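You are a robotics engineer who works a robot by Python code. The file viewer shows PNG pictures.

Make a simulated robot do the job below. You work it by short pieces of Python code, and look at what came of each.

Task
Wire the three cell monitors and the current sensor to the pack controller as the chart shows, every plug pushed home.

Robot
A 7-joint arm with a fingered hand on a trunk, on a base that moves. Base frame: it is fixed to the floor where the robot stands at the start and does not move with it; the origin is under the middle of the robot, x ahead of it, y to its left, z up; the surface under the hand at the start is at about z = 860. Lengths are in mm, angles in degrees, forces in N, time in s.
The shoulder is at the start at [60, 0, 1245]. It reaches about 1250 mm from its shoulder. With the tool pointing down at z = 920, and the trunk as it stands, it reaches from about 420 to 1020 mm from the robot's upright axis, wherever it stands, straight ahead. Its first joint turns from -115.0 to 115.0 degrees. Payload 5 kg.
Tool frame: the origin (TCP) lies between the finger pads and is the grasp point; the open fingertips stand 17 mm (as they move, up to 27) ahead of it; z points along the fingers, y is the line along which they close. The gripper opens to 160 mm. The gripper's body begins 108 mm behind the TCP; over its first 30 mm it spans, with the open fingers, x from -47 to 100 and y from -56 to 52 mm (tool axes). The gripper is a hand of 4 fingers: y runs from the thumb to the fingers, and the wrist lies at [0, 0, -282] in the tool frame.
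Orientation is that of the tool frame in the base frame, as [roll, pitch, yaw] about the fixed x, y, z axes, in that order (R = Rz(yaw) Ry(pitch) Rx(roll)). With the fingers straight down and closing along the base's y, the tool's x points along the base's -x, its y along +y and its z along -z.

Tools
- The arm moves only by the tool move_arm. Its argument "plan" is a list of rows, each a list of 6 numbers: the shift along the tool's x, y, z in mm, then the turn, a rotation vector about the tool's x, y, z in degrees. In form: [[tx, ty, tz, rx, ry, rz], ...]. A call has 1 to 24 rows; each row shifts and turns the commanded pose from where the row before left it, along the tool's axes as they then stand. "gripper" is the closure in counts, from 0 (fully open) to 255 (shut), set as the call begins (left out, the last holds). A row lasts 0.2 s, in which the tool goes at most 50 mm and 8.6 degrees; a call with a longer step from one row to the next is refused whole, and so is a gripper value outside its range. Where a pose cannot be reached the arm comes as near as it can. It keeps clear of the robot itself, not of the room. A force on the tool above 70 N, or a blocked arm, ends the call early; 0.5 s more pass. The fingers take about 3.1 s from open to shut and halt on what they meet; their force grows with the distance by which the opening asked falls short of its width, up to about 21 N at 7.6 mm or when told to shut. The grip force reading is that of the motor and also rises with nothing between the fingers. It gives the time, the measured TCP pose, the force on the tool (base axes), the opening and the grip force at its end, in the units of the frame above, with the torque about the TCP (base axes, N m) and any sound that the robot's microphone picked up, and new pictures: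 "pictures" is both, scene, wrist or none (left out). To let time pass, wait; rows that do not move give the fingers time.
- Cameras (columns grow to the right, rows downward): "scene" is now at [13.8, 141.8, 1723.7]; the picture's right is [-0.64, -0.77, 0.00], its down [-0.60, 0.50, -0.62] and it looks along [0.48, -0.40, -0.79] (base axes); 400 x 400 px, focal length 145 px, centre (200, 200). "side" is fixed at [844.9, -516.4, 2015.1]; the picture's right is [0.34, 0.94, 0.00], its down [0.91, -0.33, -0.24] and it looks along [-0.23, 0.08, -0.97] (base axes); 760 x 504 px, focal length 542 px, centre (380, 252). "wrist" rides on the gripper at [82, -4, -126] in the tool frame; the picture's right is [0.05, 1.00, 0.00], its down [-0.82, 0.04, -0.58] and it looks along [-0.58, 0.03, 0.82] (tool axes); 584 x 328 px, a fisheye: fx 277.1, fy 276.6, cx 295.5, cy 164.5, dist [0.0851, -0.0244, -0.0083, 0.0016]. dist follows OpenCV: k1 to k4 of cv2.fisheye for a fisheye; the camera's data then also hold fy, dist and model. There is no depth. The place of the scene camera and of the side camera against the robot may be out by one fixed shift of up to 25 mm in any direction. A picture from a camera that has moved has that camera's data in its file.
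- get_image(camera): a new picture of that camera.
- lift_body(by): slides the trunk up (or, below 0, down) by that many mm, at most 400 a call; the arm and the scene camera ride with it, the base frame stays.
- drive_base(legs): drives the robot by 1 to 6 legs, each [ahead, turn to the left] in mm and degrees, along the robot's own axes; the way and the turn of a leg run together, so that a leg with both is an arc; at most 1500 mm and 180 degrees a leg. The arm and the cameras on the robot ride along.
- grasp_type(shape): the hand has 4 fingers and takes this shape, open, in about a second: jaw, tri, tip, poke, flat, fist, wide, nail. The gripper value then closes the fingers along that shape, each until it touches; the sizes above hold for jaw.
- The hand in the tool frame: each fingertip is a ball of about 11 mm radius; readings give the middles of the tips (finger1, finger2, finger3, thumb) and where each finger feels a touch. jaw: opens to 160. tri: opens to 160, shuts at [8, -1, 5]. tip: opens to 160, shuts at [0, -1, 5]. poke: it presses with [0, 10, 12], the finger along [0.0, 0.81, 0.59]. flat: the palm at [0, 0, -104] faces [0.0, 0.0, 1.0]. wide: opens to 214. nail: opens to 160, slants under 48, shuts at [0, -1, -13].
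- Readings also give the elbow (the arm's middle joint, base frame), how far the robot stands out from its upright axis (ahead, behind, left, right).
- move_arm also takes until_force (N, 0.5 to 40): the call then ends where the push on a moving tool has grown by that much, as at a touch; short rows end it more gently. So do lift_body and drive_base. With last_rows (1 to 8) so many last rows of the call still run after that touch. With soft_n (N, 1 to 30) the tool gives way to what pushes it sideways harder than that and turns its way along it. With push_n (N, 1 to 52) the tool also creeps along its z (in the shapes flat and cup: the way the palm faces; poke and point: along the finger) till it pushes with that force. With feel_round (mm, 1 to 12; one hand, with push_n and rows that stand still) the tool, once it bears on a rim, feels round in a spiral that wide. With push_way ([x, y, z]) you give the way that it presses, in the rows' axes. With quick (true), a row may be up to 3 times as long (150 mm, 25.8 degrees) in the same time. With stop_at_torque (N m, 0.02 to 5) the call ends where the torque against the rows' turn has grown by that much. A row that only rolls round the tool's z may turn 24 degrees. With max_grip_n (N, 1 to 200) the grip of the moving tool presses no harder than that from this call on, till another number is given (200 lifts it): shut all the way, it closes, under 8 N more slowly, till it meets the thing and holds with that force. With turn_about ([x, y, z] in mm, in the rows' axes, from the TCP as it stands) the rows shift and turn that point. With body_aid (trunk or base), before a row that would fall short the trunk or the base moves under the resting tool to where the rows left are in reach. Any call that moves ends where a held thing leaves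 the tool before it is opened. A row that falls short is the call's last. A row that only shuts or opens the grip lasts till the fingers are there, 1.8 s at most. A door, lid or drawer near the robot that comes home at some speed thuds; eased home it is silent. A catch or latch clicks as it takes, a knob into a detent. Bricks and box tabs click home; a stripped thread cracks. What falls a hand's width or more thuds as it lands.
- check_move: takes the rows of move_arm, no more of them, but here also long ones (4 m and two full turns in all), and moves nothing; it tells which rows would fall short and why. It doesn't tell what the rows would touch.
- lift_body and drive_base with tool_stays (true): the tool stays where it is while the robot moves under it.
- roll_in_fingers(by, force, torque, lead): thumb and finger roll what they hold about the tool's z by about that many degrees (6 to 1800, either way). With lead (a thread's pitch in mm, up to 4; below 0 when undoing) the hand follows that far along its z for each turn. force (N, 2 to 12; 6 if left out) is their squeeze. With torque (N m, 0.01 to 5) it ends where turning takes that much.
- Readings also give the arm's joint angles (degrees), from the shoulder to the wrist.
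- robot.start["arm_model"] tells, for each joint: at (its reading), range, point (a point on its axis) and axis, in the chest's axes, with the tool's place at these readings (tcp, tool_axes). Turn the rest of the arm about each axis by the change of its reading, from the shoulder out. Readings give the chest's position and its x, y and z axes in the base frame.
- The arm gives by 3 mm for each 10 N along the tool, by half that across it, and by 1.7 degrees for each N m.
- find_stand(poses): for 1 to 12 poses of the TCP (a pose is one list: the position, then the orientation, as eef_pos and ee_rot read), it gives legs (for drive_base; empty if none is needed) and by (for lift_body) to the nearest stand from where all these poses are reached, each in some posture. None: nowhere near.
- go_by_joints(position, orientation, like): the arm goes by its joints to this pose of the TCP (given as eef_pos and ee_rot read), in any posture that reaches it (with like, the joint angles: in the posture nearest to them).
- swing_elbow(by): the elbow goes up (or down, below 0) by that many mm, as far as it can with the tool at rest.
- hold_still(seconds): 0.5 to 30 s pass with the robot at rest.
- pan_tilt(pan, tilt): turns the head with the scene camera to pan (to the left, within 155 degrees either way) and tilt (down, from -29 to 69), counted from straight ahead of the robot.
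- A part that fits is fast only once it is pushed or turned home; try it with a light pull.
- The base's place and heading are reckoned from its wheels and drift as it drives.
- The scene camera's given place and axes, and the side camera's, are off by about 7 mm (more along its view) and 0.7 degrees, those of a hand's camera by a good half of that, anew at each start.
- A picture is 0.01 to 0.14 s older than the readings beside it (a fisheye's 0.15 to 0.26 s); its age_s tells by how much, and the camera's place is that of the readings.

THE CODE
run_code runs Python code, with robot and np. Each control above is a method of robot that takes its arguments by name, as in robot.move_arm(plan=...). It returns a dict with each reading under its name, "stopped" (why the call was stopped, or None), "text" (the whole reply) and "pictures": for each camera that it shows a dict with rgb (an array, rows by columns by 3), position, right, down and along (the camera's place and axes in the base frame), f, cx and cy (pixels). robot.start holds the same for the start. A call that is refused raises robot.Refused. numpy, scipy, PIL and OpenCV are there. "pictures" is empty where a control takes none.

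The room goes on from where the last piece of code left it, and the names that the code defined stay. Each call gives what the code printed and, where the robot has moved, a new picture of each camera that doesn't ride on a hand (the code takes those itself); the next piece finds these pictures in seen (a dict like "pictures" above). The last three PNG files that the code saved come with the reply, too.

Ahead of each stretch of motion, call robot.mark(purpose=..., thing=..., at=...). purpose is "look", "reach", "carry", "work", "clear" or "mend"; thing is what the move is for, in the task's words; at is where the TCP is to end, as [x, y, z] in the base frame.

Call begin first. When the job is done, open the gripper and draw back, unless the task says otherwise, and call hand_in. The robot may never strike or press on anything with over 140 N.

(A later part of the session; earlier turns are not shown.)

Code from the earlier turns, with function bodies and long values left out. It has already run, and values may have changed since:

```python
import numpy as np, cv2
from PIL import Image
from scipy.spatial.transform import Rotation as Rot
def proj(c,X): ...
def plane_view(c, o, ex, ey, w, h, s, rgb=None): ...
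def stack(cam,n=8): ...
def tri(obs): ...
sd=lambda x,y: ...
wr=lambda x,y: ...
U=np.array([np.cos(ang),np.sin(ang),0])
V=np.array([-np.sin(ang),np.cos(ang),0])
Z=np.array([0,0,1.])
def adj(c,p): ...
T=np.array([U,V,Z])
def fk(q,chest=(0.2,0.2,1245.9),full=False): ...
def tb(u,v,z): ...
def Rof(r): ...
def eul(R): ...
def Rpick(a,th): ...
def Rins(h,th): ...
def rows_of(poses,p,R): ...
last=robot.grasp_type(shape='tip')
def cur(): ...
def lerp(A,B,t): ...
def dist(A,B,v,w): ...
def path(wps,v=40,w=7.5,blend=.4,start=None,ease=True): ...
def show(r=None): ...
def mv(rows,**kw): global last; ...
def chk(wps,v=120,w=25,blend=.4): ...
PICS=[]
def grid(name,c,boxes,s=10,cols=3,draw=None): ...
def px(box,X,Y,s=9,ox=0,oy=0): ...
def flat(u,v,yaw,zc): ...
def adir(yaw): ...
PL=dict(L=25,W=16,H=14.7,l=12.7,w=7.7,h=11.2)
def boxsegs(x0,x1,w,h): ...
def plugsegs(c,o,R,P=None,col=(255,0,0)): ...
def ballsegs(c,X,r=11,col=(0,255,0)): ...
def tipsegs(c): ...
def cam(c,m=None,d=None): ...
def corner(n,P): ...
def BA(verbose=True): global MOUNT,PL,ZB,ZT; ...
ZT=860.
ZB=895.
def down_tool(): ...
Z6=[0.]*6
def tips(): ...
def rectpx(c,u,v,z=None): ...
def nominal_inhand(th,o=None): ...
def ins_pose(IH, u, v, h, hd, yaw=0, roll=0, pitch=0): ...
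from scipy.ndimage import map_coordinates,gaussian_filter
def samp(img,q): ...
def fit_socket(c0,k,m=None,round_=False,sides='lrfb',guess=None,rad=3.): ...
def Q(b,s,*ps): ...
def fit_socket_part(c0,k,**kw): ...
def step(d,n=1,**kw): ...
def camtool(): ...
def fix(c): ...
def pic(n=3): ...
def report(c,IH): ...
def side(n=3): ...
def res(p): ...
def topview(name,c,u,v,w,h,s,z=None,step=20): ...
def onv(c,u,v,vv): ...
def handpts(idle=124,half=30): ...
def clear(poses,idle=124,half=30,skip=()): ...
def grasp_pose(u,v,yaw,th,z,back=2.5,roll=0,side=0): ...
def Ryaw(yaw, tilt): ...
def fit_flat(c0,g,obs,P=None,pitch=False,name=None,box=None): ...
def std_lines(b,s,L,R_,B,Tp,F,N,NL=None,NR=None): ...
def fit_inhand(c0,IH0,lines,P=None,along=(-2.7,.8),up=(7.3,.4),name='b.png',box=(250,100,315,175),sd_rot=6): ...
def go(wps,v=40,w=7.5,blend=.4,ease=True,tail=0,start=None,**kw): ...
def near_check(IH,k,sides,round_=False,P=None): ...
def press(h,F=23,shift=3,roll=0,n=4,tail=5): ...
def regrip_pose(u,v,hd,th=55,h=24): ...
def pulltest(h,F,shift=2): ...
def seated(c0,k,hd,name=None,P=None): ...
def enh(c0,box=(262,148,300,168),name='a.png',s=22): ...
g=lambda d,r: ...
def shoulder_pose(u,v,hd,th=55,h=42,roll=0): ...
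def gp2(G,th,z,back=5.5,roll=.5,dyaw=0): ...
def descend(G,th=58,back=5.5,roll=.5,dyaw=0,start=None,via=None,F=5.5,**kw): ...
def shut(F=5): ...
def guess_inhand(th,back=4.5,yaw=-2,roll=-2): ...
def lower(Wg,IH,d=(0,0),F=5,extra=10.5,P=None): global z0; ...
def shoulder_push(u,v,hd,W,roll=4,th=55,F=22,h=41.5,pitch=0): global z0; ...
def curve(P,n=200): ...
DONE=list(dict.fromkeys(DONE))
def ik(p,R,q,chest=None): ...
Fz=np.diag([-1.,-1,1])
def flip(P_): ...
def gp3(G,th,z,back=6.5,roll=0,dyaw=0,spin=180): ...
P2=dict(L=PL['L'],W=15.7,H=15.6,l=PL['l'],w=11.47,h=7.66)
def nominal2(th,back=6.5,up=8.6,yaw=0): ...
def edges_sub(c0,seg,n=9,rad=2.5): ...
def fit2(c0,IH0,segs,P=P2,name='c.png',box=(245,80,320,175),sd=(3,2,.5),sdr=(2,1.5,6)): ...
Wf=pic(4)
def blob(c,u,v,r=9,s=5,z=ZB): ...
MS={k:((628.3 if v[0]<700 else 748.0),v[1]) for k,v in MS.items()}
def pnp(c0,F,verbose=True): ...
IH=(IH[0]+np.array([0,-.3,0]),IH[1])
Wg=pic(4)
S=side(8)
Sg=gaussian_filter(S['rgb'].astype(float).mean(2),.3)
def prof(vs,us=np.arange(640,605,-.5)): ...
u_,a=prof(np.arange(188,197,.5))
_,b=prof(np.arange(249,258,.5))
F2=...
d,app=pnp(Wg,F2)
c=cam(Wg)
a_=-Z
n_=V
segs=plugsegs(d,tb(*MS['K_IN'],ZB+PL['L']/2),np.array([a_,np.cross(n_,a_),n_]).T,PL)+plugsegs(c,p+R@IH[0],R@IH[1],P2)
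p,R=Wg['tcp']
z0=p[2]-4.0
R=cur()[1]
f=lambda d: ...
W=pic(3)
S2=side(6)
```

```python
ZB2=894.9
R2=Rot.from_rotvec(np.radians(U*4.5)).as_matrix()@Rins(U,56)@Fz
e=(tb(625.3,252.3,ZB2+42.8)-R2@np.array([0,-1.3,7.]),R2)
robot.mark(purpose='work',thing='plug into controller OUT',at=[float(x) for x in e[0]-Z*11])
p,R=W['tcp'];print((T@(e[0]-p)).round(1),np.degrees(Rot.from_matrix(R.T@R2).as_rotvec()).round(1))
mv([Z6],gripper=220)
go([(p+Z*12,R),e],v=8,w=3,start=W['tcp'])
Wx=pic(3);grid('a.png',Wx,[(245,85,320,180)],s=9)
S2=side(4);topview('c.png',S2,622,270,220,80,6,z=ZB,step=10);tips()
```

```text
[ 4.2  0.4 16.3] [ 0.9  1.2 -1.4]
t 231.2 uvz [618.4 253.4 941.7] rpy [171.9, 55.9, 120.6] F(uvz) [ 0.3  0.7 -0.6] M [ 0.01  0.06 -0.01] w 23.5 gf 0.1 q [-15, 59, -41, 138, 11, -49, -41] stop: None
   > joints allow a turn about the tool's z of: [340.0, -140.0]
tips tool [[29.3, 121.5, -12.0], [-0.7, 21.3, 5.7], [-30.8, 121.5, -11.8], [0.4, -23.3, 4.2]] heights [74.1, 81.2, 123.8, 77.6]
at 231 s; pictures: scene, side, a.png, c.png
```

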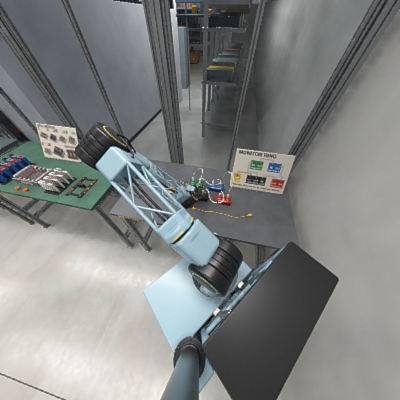

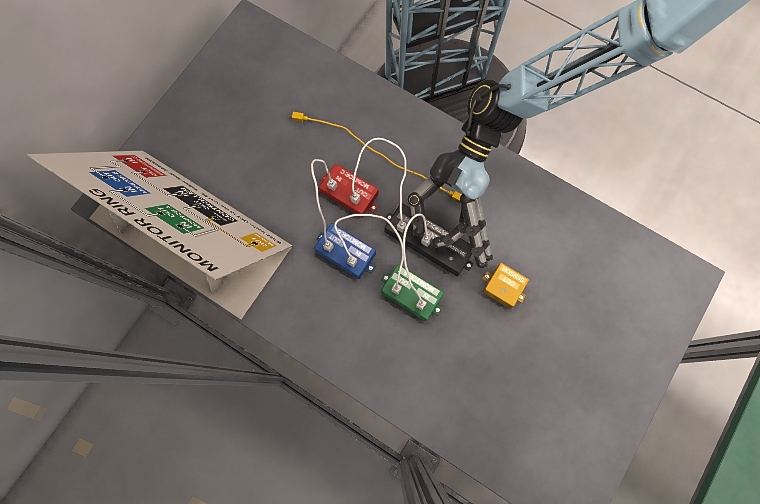

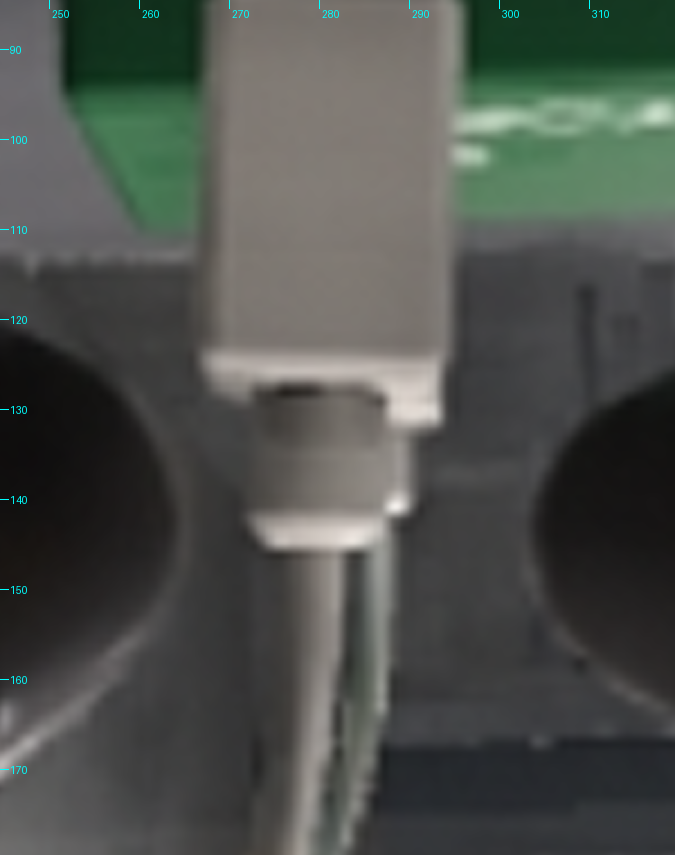

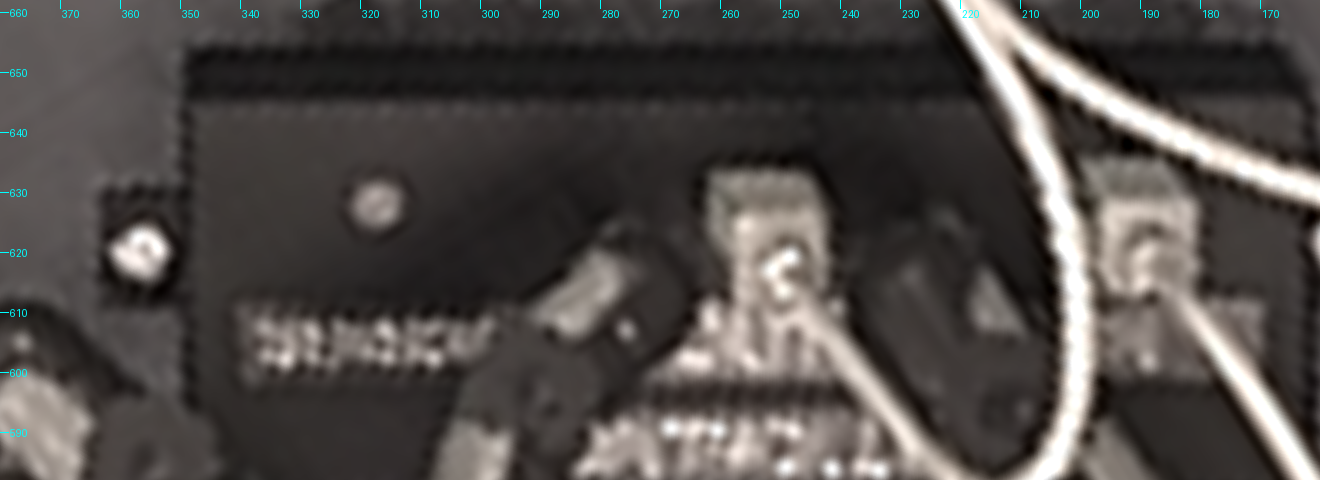

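```python
R=cur()[1];f=lambda d:[float(x) for x in R.T@d]+[0.,0.,0.]
mv([f(U*1.3-V*.9-Z*1.2),Z6,Z6,Z6],gripper=250);show();tips()
Wx=pic(1);grid('a.png',Wx,[(245,85,320,180)],s=8)
z0=cur()[0][2]
press(U,F=22,shift=1.2,n=3,tail=4)
Wx=pic(3);grid('b.png',Wx,[(155,70,320,180)],s=7)
```

```text
t 232.5 uvz [619.8 253.1 941.4] rpy [171.9, 55.9, 120.6] F(uvz) [ 0.1  0.2 -0.2] M [-0.01 -0.02 -0.01] w 7.3 gf 16.4 q [-15, 59, -41, 138, 11, -49, -41] stop: None
   > mean force: [-0.21, -0.29, 0.26]
   > touch: [-, [-0.9, 3.5, 6.7], -, [0.2, -5.9, 6.0]]
   > joints allow a turn about the tool's z of: [340.0, -140.0]
tips tool [[30.1, 121.3, -11.3], [0.8, 11.2, 5.0], [-30.0, 118.1, -8.8], [0.0, -15.7, 3.1]] heights [72.7, 79.2, 120.9, 78.8]
touch [None, [-0.9, 3.5, 6.7], None, [0.2, -5.9, 6.0]]
t 234.3 uvz [621.8 253.  929. ] rpy [171.4, 56.3, 120.3] F(uvz) [-0.6  0.3 17. ] M [-0.06 -0.11  0.04] w 7.7 gf 12.8 q [-15, 60, -40, 137, 12, -50, -41] stop: None
   > mean force: [-0.48, 0.35, 13.21]
   > touch: [-, [-0.7, 4.1, 5.6], -, [1.8, -6.4, 6.0]]
   > joints allow a turn about the tool's z of: [340.0, -140.0]
   > heard: snap
tips tool [[30.1, 94.9, 3.7], [0.8, 11.2, 5.0], [-30.1, 94.8, 3.7], [-0.1, -13.1, 3.5]] heights [50.2, 66.9, 100.3, 66.5]
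touch [None, [-0.7, 4.1, 5.6], None, [1.8, -6.4, 6.0]]
depth 12.4
at 234 s; pictures: scene, side, a.png, b.png
```

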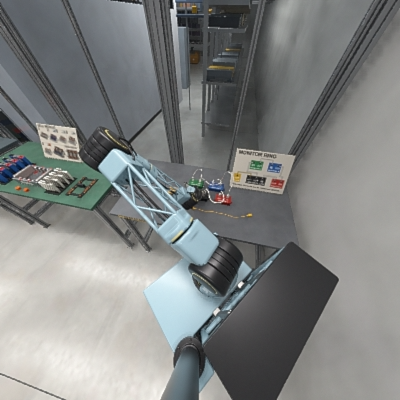

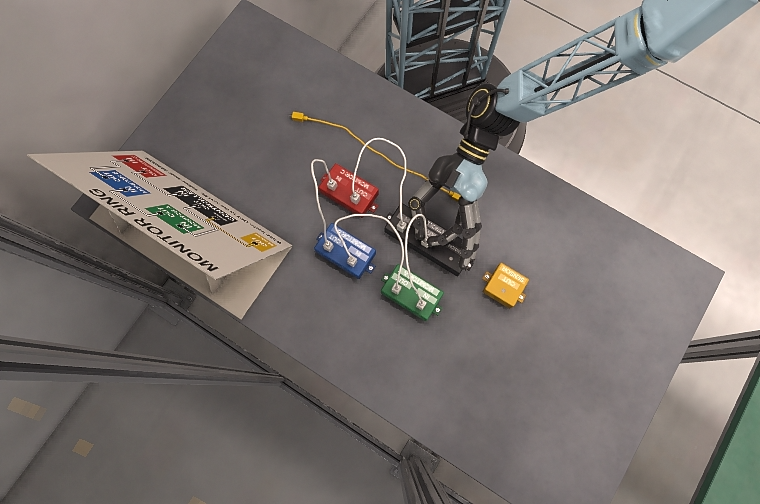

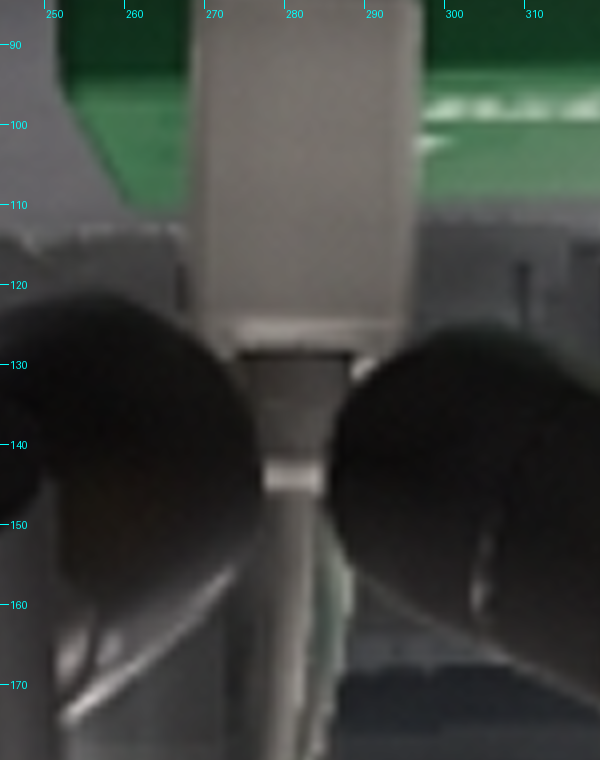

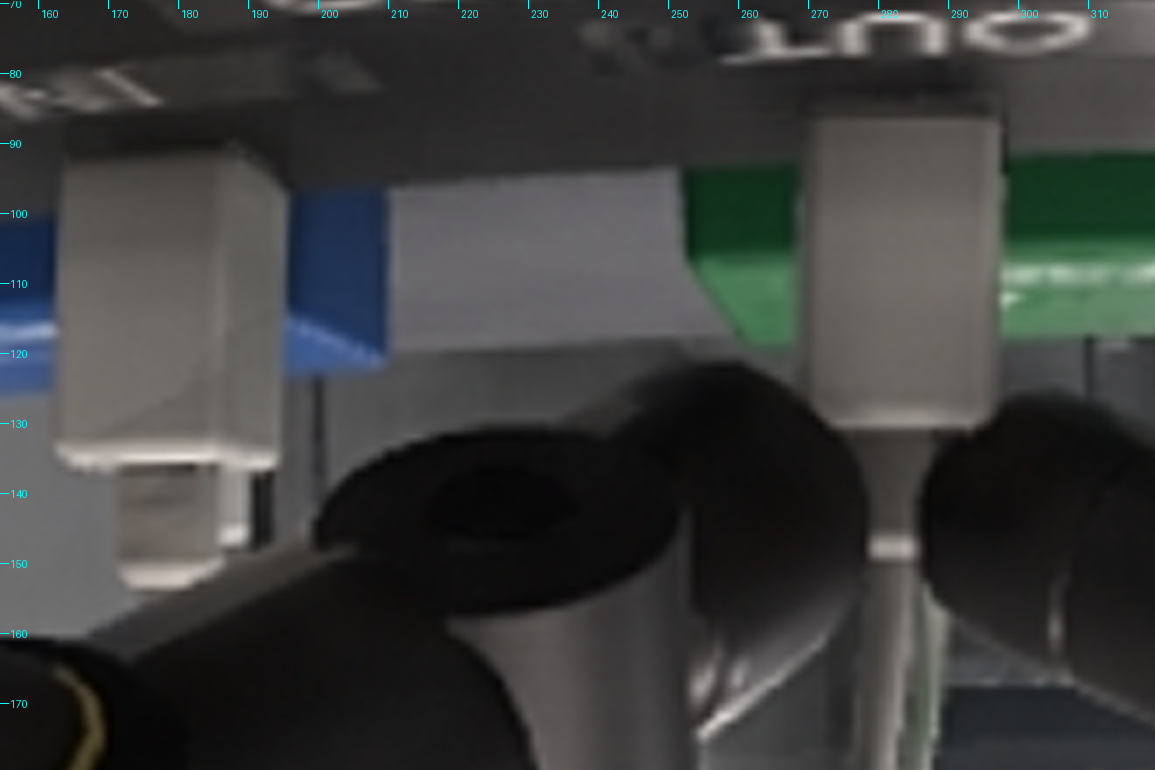

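```python
c=cam(Wx)
im=plane_view(c,tb(625.5-7.8,225,ZB2+18),-V,-Z,130,56,9);im=Image.fromarray(im)
from PIL import ImageDraw
d_=ImageDraw.Draw(im)
for hh in (0,25.4,35):
    y=(18+28-hh)*9
    for x in range(0,1170,30):d_.line([x,y,x+6,y],fill=(0,255,255))
im.save('a.png')
```

```text
at 234 s; pictures: a.png
```

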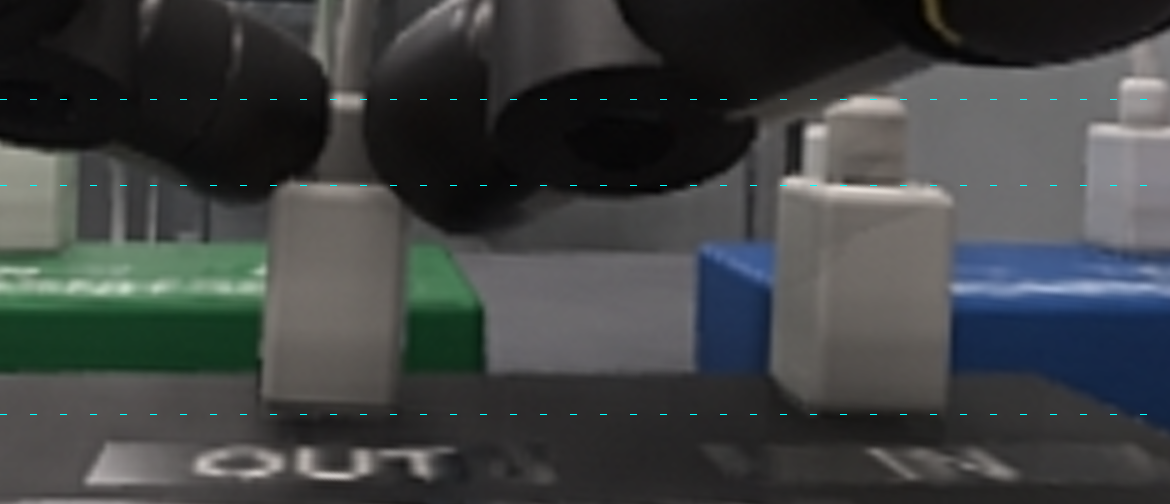

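```python
mv([Z6]*3,push_n=23,push_way=down_tool());show();print('depth',round(z0-cur()[0][2],1))
DONE.append('K_OUT')
p,R=cur()
robot.mark(purpose='clear',thing='plug in controller OUT',at=[float(x) for x in p-U*60+Z*35+V*15])
step(Z*9,2,gripper=210)
W=pic(3);Image.fromarray(W['rgb']).resize((1168,656),Image.LANCZOS).save('b.png')
S=side(4);topview('a.png',S,570,70,560,340,2.2,z=ZT+14,step=20)
grid('c.png',W,[(0,130,200,328)],s=5)
```

```text
t 235.1 uvz [621.8 253.1 928.6] rpy [171.6, 56.3, 120.4] F(uvz) [-1.2  0.2 20.5] M [-0.04 -0.07  0.03] w 7.8 gf 12.0 q [-15, 61, -40, 137, 12, -50, -41] stop: None
   > mean force: [-1.84, 1.19, 20.6]
   > touch: [-, [-0.6, 4.0, 5.6], -, [2.9, -6.7, 6.7]]
   > joints allow a turn about the tool's z of: [340.0, -140.0]
depth 12.8
t 236.0 uvz [622.2 252.4 931.8] rpy [171.9, 55.8, 120.6] F(uvz) [-0.8 -0.4  1. ] M [0.03 0.04 0.06] w 28.8 gf 0.1 q [-15, 60, -40, 137, 11, -50, -41] stop: None
   > joints allow a turn about the tool's z of: [340.0, -140.0]
at 236 s; pictures: scene, side, b.png, a.png, c.png
```

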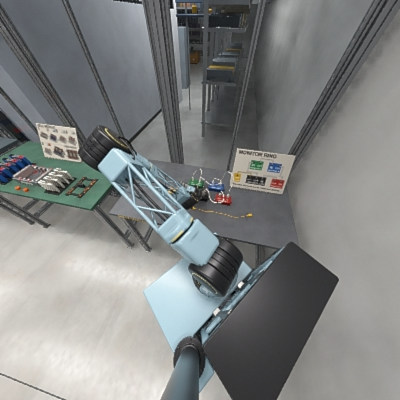

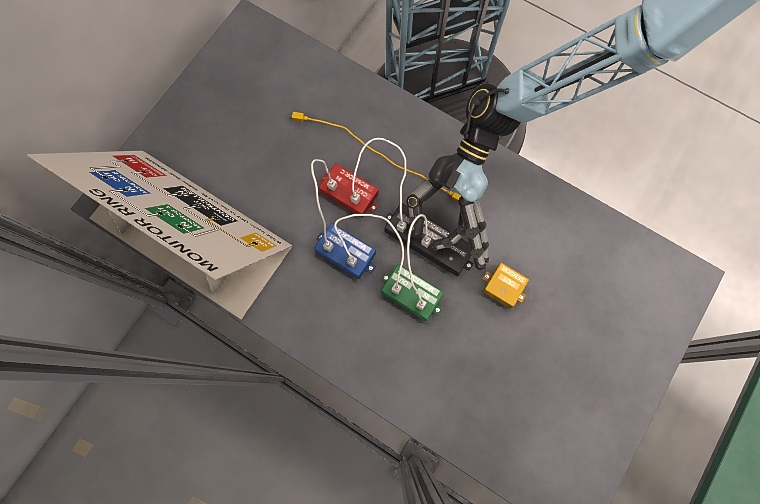

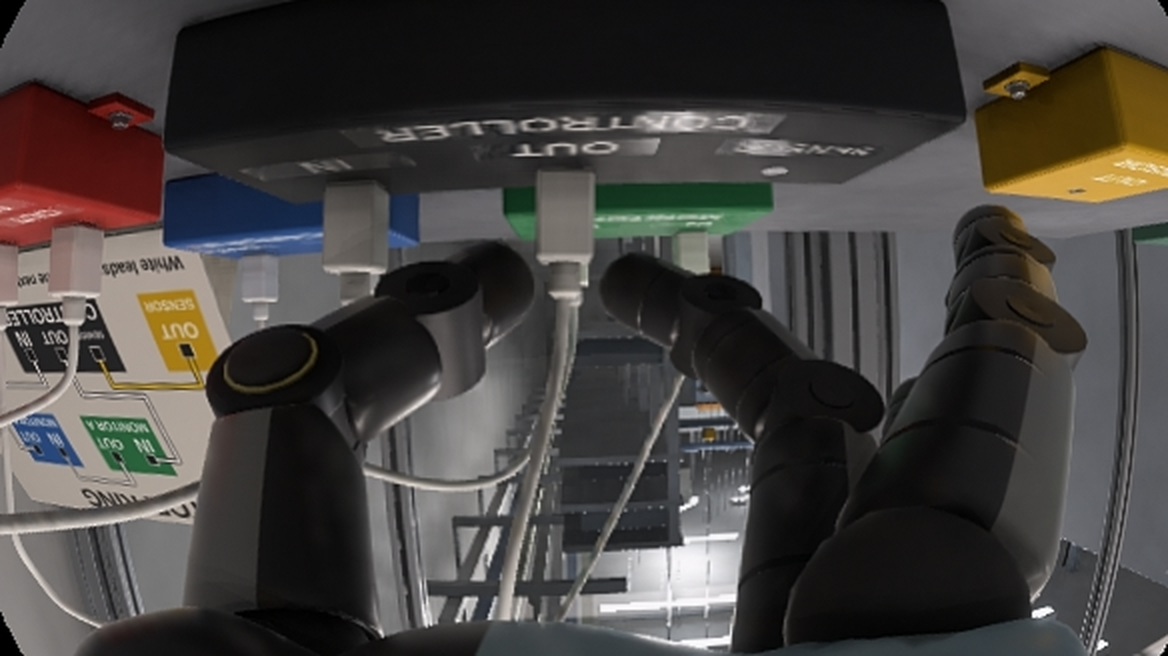

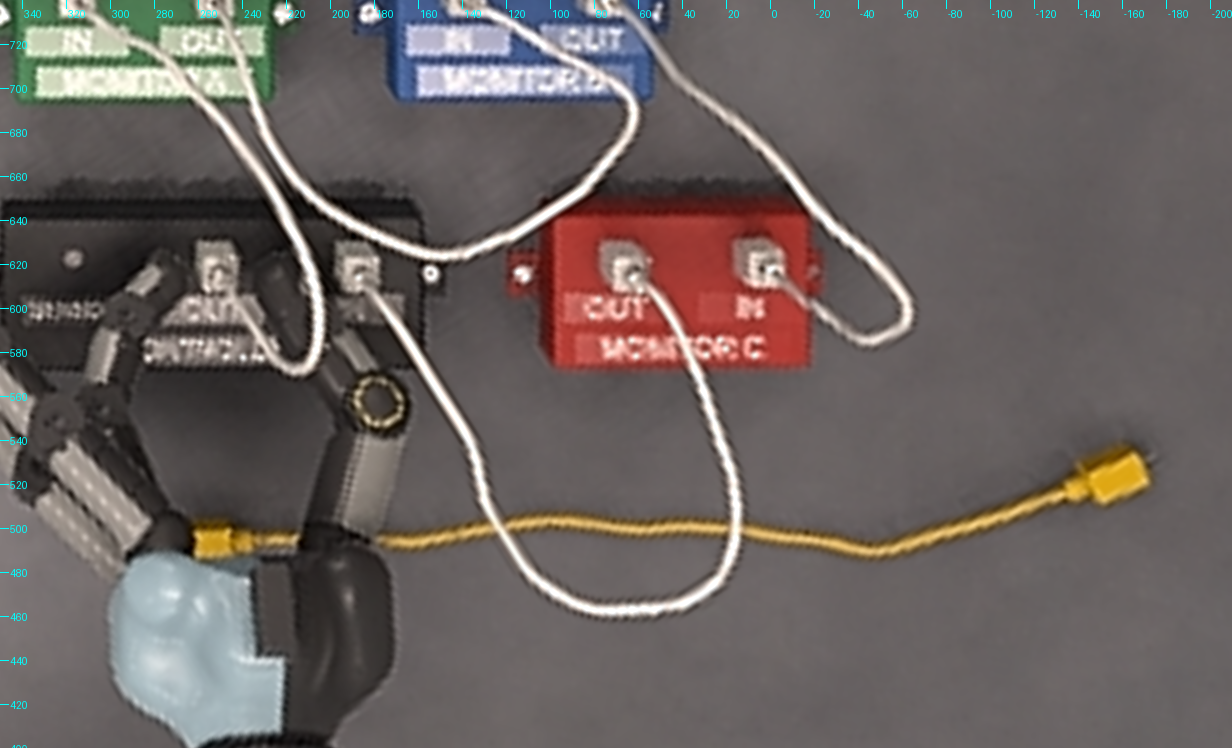

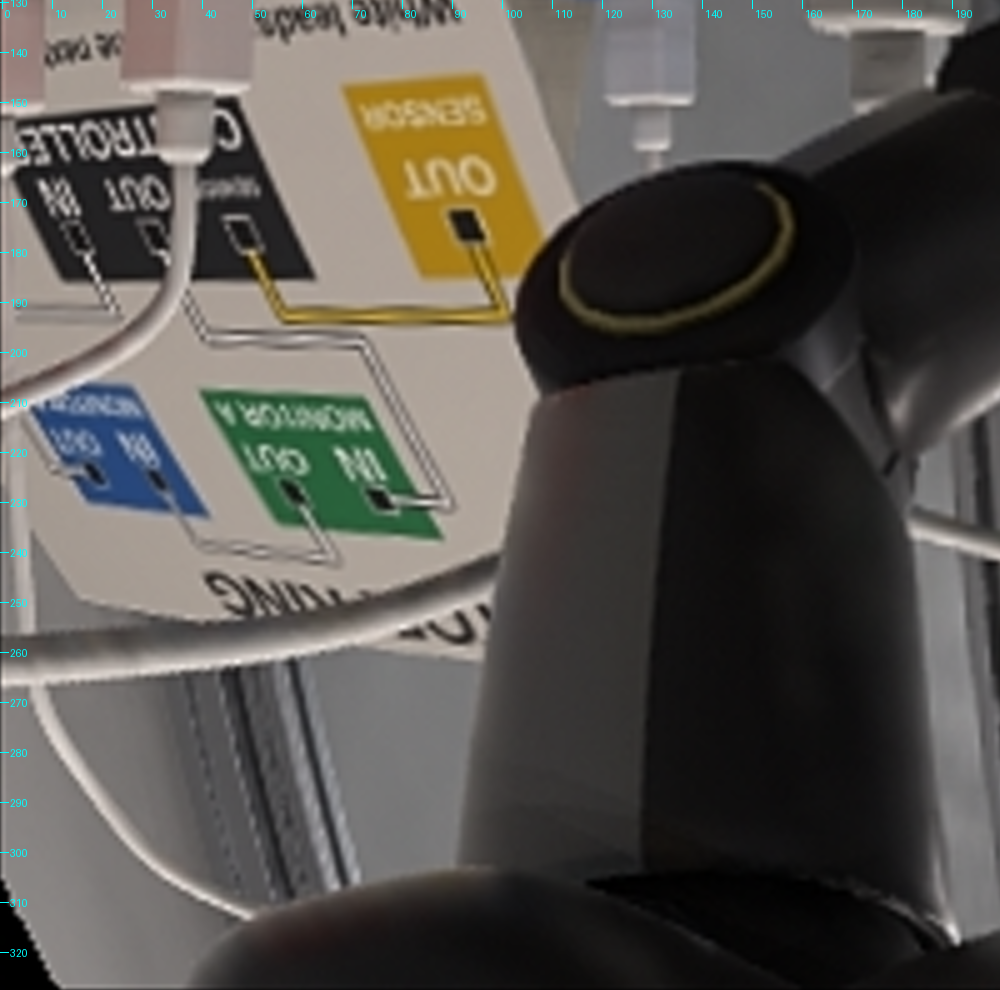

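```python
L3=[(605,178),(580,162),(560,150),(540,139),(520,133),(500,124),(480,110),(466,88),(463,65),(468,35),(485,19),(510,15),(540,22),(570,31),(600,46)]
def along_side(u,v,z,z0=ZT+14):
    X=tb(u,v,z0);d=X-S['position'];return S['position']+d*(z-S['position'][2])/d[2]
def drawep(c0,name,box,s,zs=(900,920,940,960,980,1000)):
    c=cam(c0);cols=[(255,0,0),(255,160,0),(255,255,0),(0,255,0),(0,255,255),(255,0,255)]
    grid(name,c0,[box],s=s,draw=[(proj(c,np.array([along_side(u,v,z) for u,v in L3])),col) for z,col in zip(zs,cols)])
drawep(PICS[59],'a.png',(250,0,584,200),4);drawep(Wf,'b.png',(0,100,250,328),4)
for i in range(56,len(PICS)):print(i,(T@PICS[i]['tcp'][0]).round(),(T@cam(PICS[i])['position']).round())
```

```text
56 [626. 204. 929.] [ 627.  269. 1067.]
57 [626. 203. 920.] [ 627.  268. 1057.]
58 [626. 202. 911.] [ 623.  268. 1048.]
59 [619. 281. 957.] [ 616.  346. 1095.]
60 [892. 635. 955.] [ 774.  597. 1044.]
61 [893. 632. 878.] [769. 571. 943.]
62 [751. 323. 950.] [ 771.  387. 1086.]
63 [749. 327. 928.] [ 770.  390. 1065.]
64 [748. 327. 919.] [ 770.  390. 1056.]
65 [749. 320. 939.] [ 756.  381. 1079.]
66 [748. 318. 929.] [ 755.  380. 1068.]
67 [748. 319. 930.] [ 756.  379. 1070.]
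68 [466. 480. 967.] [ 539.  390. 1065.]
69 [471. 475. 916.] [ 470.  479. 1069.]
70 [474. 471. 880.] [ 478.  470. 1032.]
71 [475. 472. 880.] [ 478.  471. 1032.]
72 [474. 470. 898.] [ 477.  469. 1050.]
73 [606. 253. 959.] [454. 255. 963.]
74 [612. 254. 934.] [460. 255. 937.]
75 [615. 253. 925.] [463. 254. 929.]
76 [619. 253. 942.] [466. 254. 947.]
77 [620. 252. 940.] [468. 254. 946.]
78 [621. 252. 930.] [469. 254. 934.]
79 [622. 252. 931.] [470. 254. 937.]
at 236 s; pictures: a.png, b.png
```

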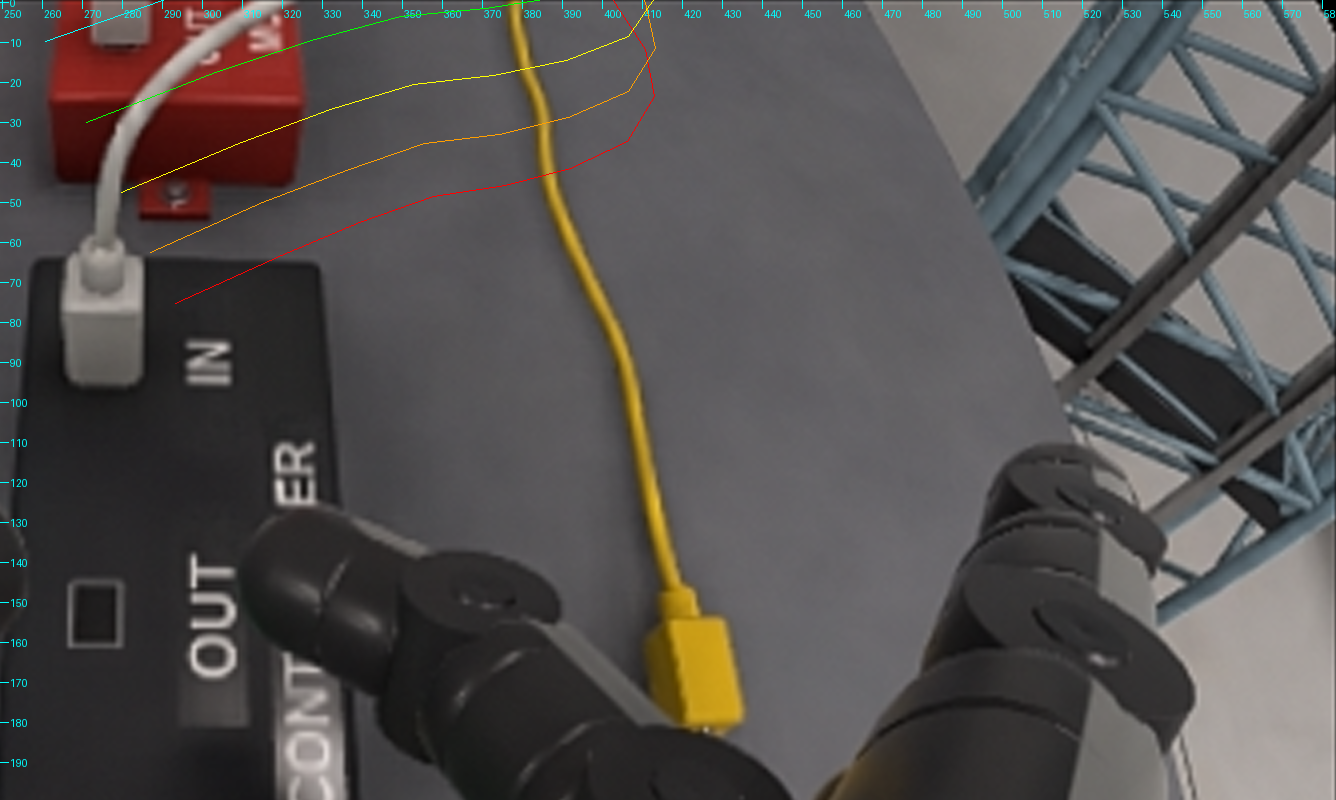

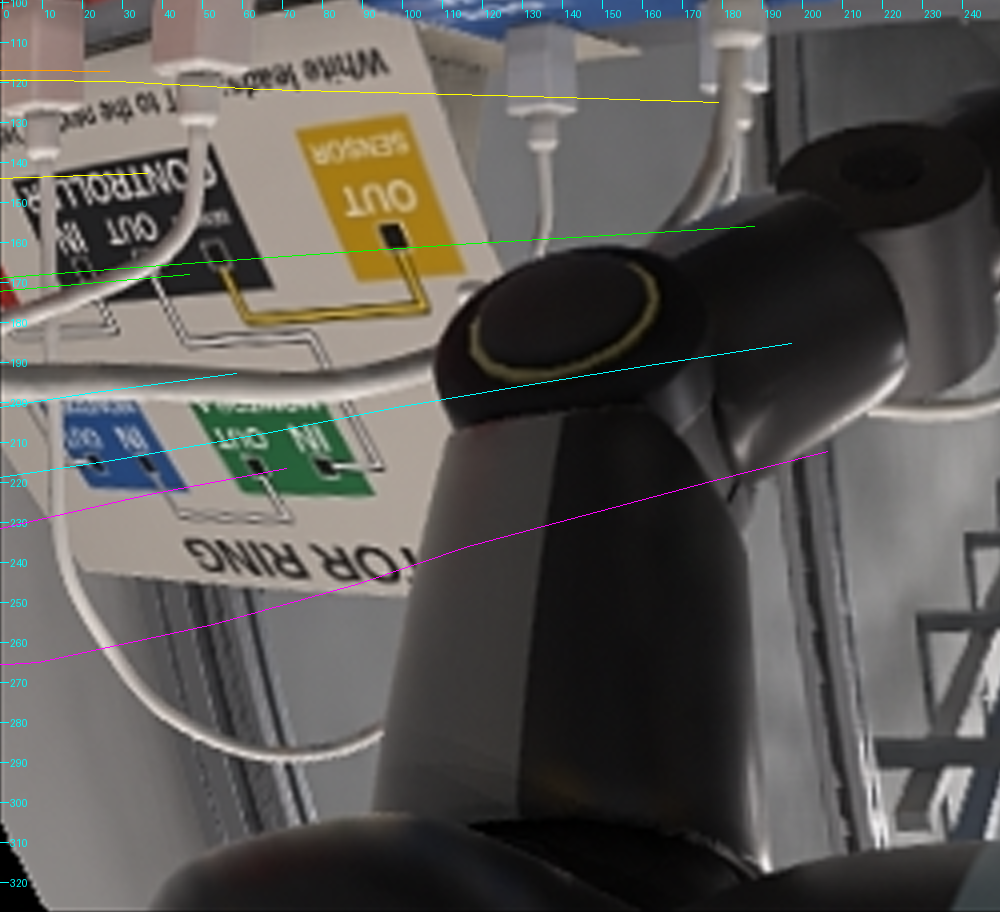

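```python
zs=[960,972,976,975,971,967,963,960,958,958,960,963,966,966,955]
Lp=np.array([T@along_side(u,v,z) for (u,v),z in zip(L3,zs)]);print(Lp.round().tolist())
def dense(Pp,n=6):return np.concatenate([np.linspace(a,b,n,endpoint=False) for a,b in zip(Pp[:-1],Pp[1:])])
LOOP3=dense(Lp)
KO=dense(np.array([(628,255,929),(627,253,980),(626,246,1030),(632,238,1070),(650,232,1090),(690,245,1070)],float))
def loopclear(poses,Lq,idle=124,half=30):
    H=handpts(idle,half);H=H[~((H[:,0]==85))];H=np.vstack([H,[[82,0,-126,13],[86,0,-136,13],[65,0,-145,8]]]);best=(1e9,)
    for i,(p,R) in enumerate(poses):
        X=(p+H[:,:3]@R.T)@T.T;d=np.linalg.norm(X[:,None]-Lq[None],axis=2).min(1)-H[:,3]-2
        if d.min()<best[0]:best=(round(d.min()),i,H[d.argmin(),:3].round().tolist())
    return best
p,R=cur()
G=(492,257,91)
Hh=grasp_pose(*G,72,955)
w1=(p-U*50+Z*22+V*8,R);w2=(tb(520,290,985),lerp((p,R),Hh,.5)[1])
wp=[w1,w2,Hh];chk(wp);ps=path(wp,25,7.5);clear(ps);print(len(ps),loopclear(ps,LOOP3),loopclear(ps[3:],KO))
for th in (57,62,66):print(th,loopclear(path([gp2(G,th+2,900,6,.5,-2),gp2(G,th,877,6,.5,-2)],10,3,start=Hh),LOOP3))
```

```text
[[630.0, 190.0, 960.0], [610.0, 177.0, 972.0], [593.0, 167.0, 976.0], [575.0, 157.0, 975.0], [555.0, 150.0, 971.0], [535.0, 141.0, 967.0], [515.0, 128.0, 963.0], [501.0, 107.0, 960.0], [497.0, 85.0, 958.0], [502.0, 57.0, 958.0], [519.0, 43.0, 960.0], [543.0, 40.0, 963.0], [572.0, 48.0, 966.0], [599.0, 56.0, 966.0], [623.0, 67.0, 955.0]]
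5 rows: every row is in reach
clearance: {'S': (36, 0, [30.0, 124.0, -14.0]), 'K': (23, 0, [0.0, -34.0, 7.0]), 'K_IN': (5, 0, [0.0, -39.0, 0.0]), 'K_OUT': (12, 0, [0.0, 30.0, 5.0])}
16 (15, 0, [0.0, -70.0, -60.0]) (44, 0, [0.0, -34.0, 7.0])
57 (-3, 7, [35.0, -44.0, -120.0])
62 (-2, 8, [86.0, 0.0, -136.0])
66 (4, 8, [86.0, 0.0, -136.0])
at 236 s; pictures: scene, side
```

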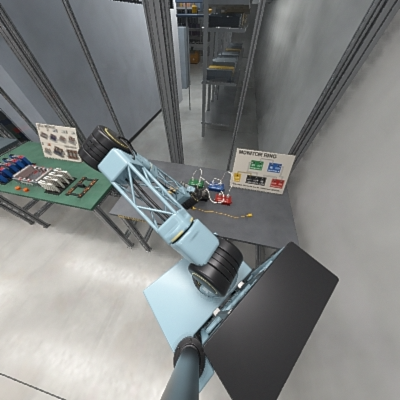

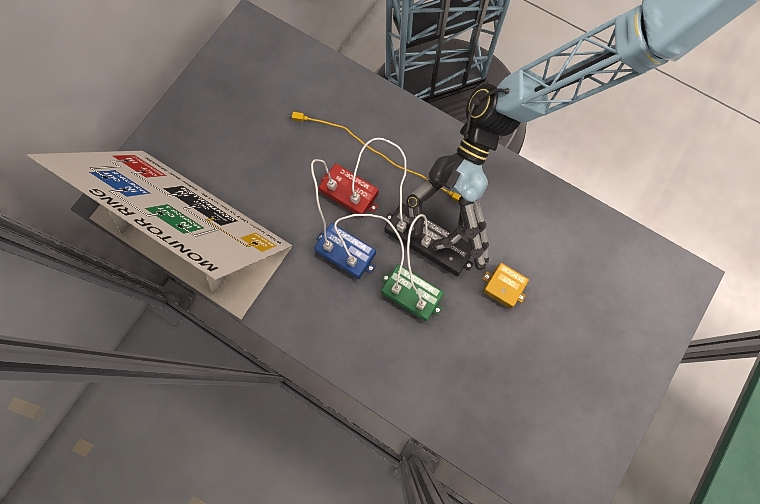

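```python
rows=rows_of(ps,*cur());k=next(i for i,(a,b) in enumerate(ps) if (a-p)@U<-55)+1;print(len(rows),k)
robot.mark(purpose='clear',thing='plug in controller OUT',at=[float(x) for x in ps[k-1][0]])
mv(rows[:k]);show()
if not last['stopped']:
    robot.mark(purpose='reach',thing='yellow sensor lead, near plug',at=[float(x) for x in Hh[0]])
    mv(rows[k:]);show()
W=pic(3)
topview('c.png',cam(W),492,258,100,80,10,z=ZT+14.7,step=10)
Image.fromarray(W['rgb']).resize((1168,656),Image.LANCZOS).save('b.png')
q=proj(cam(W),tb(492,258,ZT+8)[None])[0];x,y=int(q[0]),int(q[1]);grid('a.png',W,[(x-35,y-40,x+35,y+40)],s=12)
```

```text
16 4
t 237.4 uvz [558.1 269.7 960.7] rpy [-180.0, 52.1, 139.7] F(uvz) [-0.4  0.8 -1. ] M [0.01 0.02 0.02] w 28.3 gf 0.1 q [-19, 54, -43, 145, 0, -53, -46] stop: None
   > joints allow a turn about the tool's z of: [350.0, -150.0]
t 240.3 uvz [491.2 252.5 959.9] rpy [-179.8, 17.6, -141.2] F(uvz) [-0.3  0.2  0.3] M [ 0.03  0.02 -0.01] w 28.3 gf 0.1 q [-6, 44, -52, 132, -98, -51, -58] stop: None
   > joints allow a turn about the tool's z of: [230.0, -120.0]
at 240 s; pictures: scene, side, c.png, b.png, a.png
```

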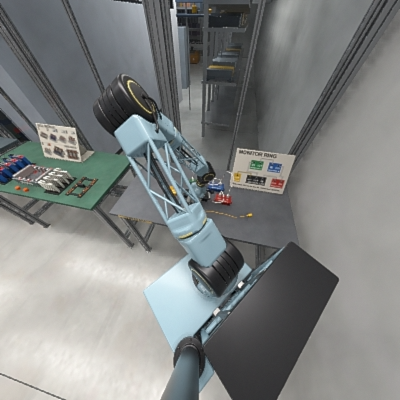

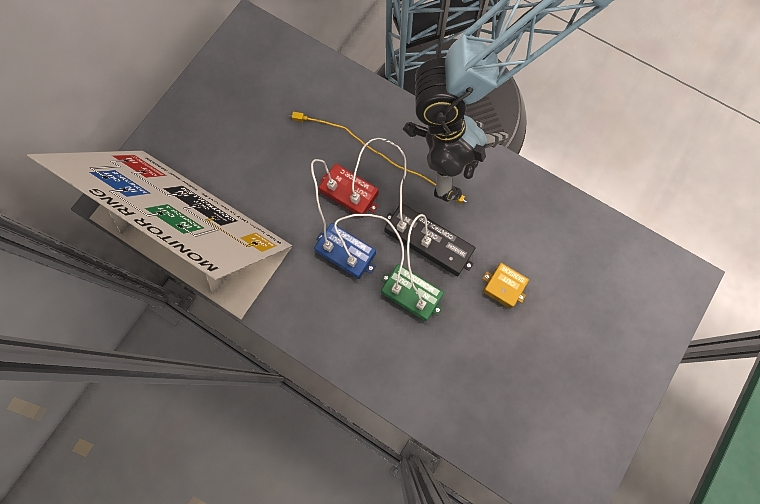

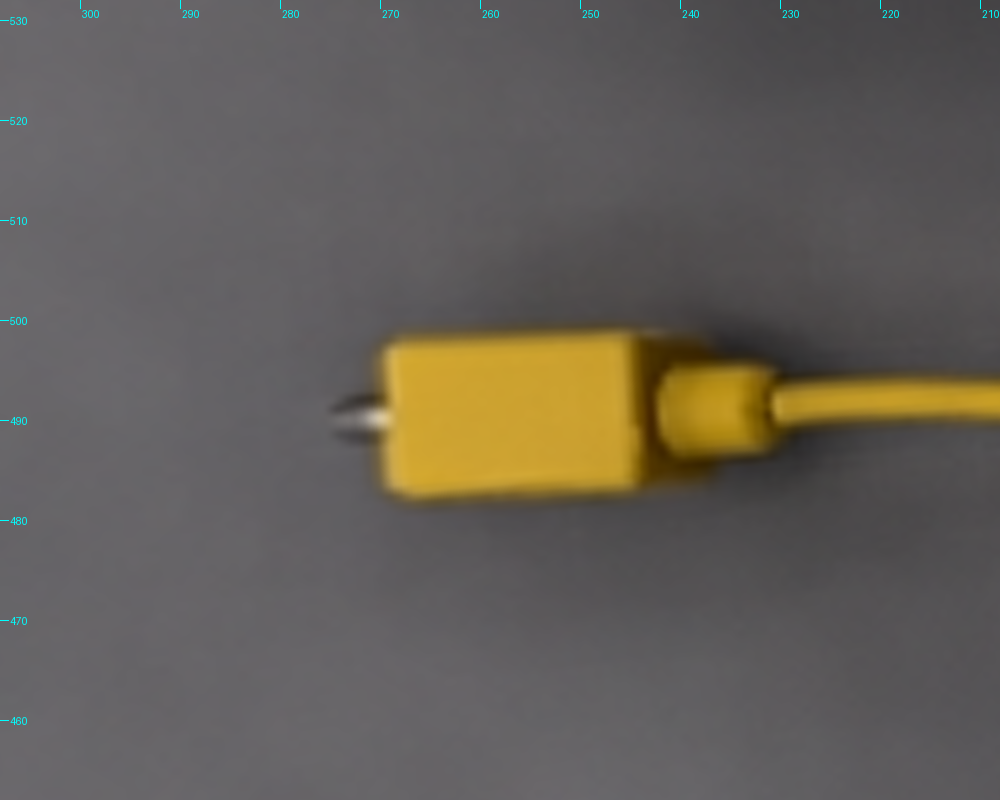

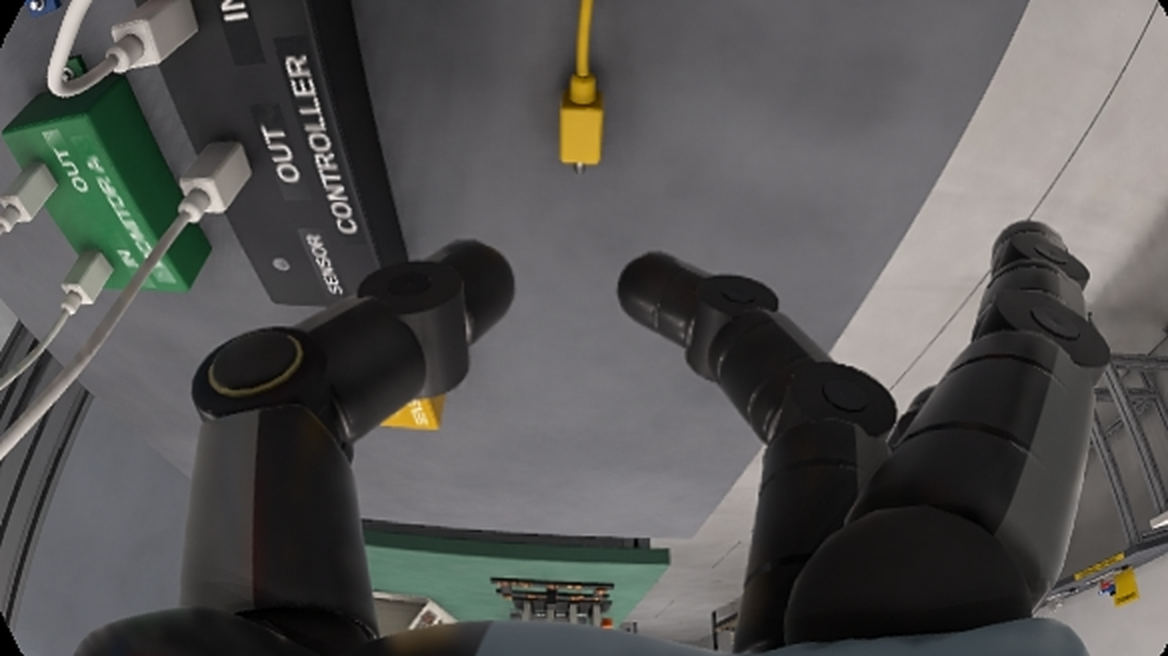

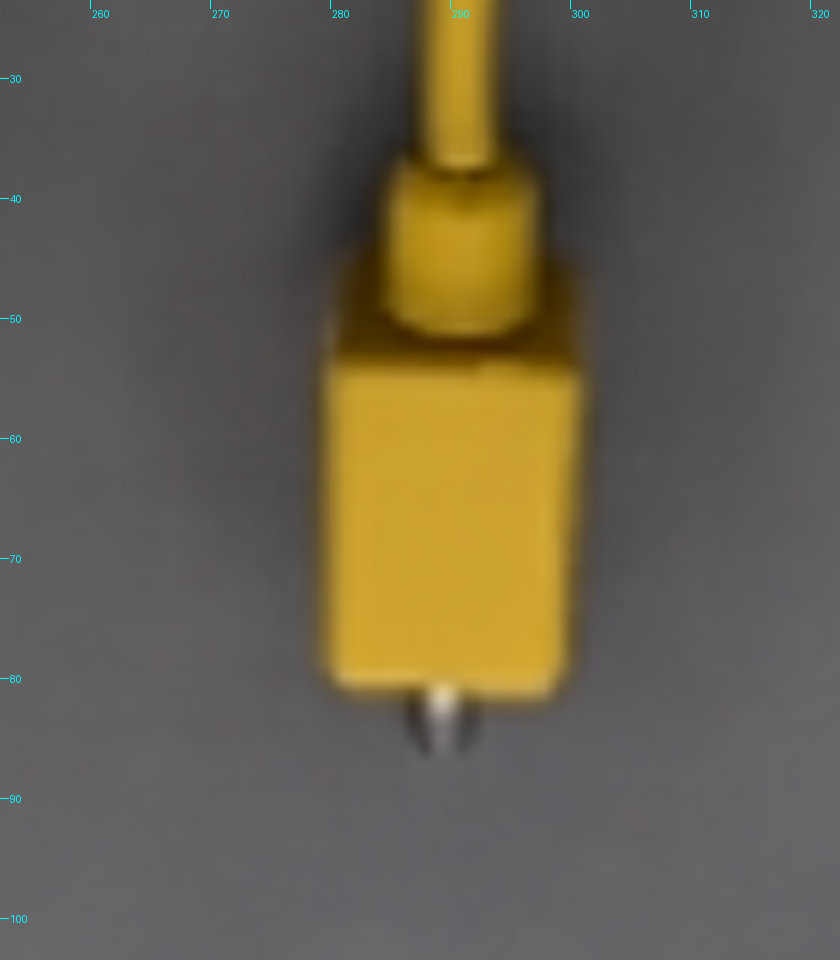

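```python
G=(490.7,257.2,92.1)
PY=dict(L=25.2,W=15.9,H=15.3,l=10.,w=4.8,h=4.8)
IH1=guess_inhand(64,5.7,-1.5)
pk=gp2(G,64,877,6,.5,-2)
for hy in (-90,-70,-50,-35):
    print('h',hy)
    P1=ins_pose(IH1,628.3,317,22,adir(hy));P1h=ins_pose(IH1,628.3,317,-12.6,adir(hy))
    wp=[pk,(pk[0]+Z*25+V*10,pk[1]),P1,P1h]
    chk(wp,v=60,w=12);clear([P1h],94,19);clear([P1h],124,30)
    q=last['joint angles']
    for P_ in path(wp,60,12,ease=False):q,e=ik(*P_,q)
    print(q,e)
print(last['elbow'],last['text'])
```

```text
h -90
10 rows: every row is in reach
clearance: {'S': (21, 0, [-30.0, 66.0, -79.0]), 'K': (4, 0, [0.0, -23.0, 7.0]), 'A': (26, 0, [0.0, -44.0, -20.0]), 'table': (16, 0, [-30.0, 94.0, 5.0])}
clearance: {'S': (25, 0, [-30.0, 59.0, -94.0]), 'K': (8, 0, [0.0, 30.0, 5.0]), 'A': (19, 0, [0.0, -55.0, -20.0]), 'table': (25, 0, [-30.0, 124.0, -14.0])}
[ -11.  144.  -60.   69. -164. -105.  -36.] 0.0
h -70
10 rows: every row is in reach
clearance: {'S': (28, 0, [-35.0, -44.0, -120.0]), 'K': (4, 0, [0.0, -23.0, 7.0]), 'A': (37, 0, [0.0, -39.0, -13.0]), 'table': (16, 0, [-30.0, 94.0, 5.0])}
clearance: {'S': (28, 0, [-35.0, -44.0, -120.0]), 'K': (7, 0, [0.0, -34.0, 7.0]), 'A': (28, 0, [0.0, -44.0, -6.0]), 'table': (25, 0, [-30.0, 124.0, -14.0])}
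[ -23.  145.  -55.   85. -164.  -84.  -47.] 0.0
h -50
10 rows: every row is in reach
clearance: {'S': (28, 0, [-35.0, -44.0, -120.0]), 'K': (4, 0, [0.0, -23.0, 7.0]), 'K_OUT': (38, 0, [0.0, 19.0, 5.0]), 'table': (16, 0, [-30.0, 94.0, 5.0])}
clearance: {'S': (28, 0, [-35.0, -44.0, -120.0]), 'K': (4, 0, [0.0, -34.0, 7.0]), 'A': (38, 0, [0.0, -34.0, 7.0]), 'K_OUT': (35, 0, [0.0, 30.0, 5.0]), 'table': (25, 0, [-30.0, 124.0, -14.0])}
[ -33.  140.  -45.  100. -164.  -58.  -58.] 0.0
h -35
11 rows: every row is in reach
clearance: {'S': (32, 0, [0.0, -55.0, -50.0]), 'K': (4, 0, [0.0, -23.0, 7.0]), 'K_OUT': (32, 0, [0.0, 26.0, 0.0]), 'table': (16, 0, [-30.0, 94.0, 5.0])}
clearance: {'S': (27, 0, [0.0, -62.0, -40.0]), 'K': (4, 0, [0.0, -34.0, 7.0]), 'A': (45, 0, [0.0, -34.0, 7.0]), 'K_OUT': (27, 0, [0.0, 30.0, 5.0]), 'table': (25, 0, [-30.0, 124.0, -14.0])}
[ -38.  139.  -41.  110. -153.  -40.  -74.] 0.0
[428.5, 7.2, 1588.8] time: 240.3
eef_pos: [499.3, -236.0, 959.9]
ee_rot: [-179.8, 17.6, -141.2]
ft_force: [0.0, 0.4, 0.3]
moment: [0.03, -0.01, -0.01]
width: 28.3
gripper_force: 0.1
shape: tip
fingertips: [[29.9, 125.7, -14.7], [0.4, 24.1, 6.2], [-30.0, 122.9, -13.4], [-0.6, -28.0, 4.5]]
joint angles: [-5.9, 44.4, -51.7, 131.8, -97.8, -50.7, -57.7]
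elbow: [428.5, 7.2, 1588.8]
joints allow a turn about the tool's z of: [230.0, -120.0]
trunk travel left (down, up): [-605.0, 385.0]
robot x, y, heading: [-1.1, 2.2, -0.2]
stands out: [552.0, 310.0, 350.0, 355.0]
chest position: [0.2, 1.1, 1249.3]
chest axes: [[1.0, 0.0, 0.0], [0.0, 1.0, -0.0001], [0.0, 0.0001, 1.0]]
head pan, tilt: [-39.7, 51.7]
at 240 s; pictures: scene, side
```

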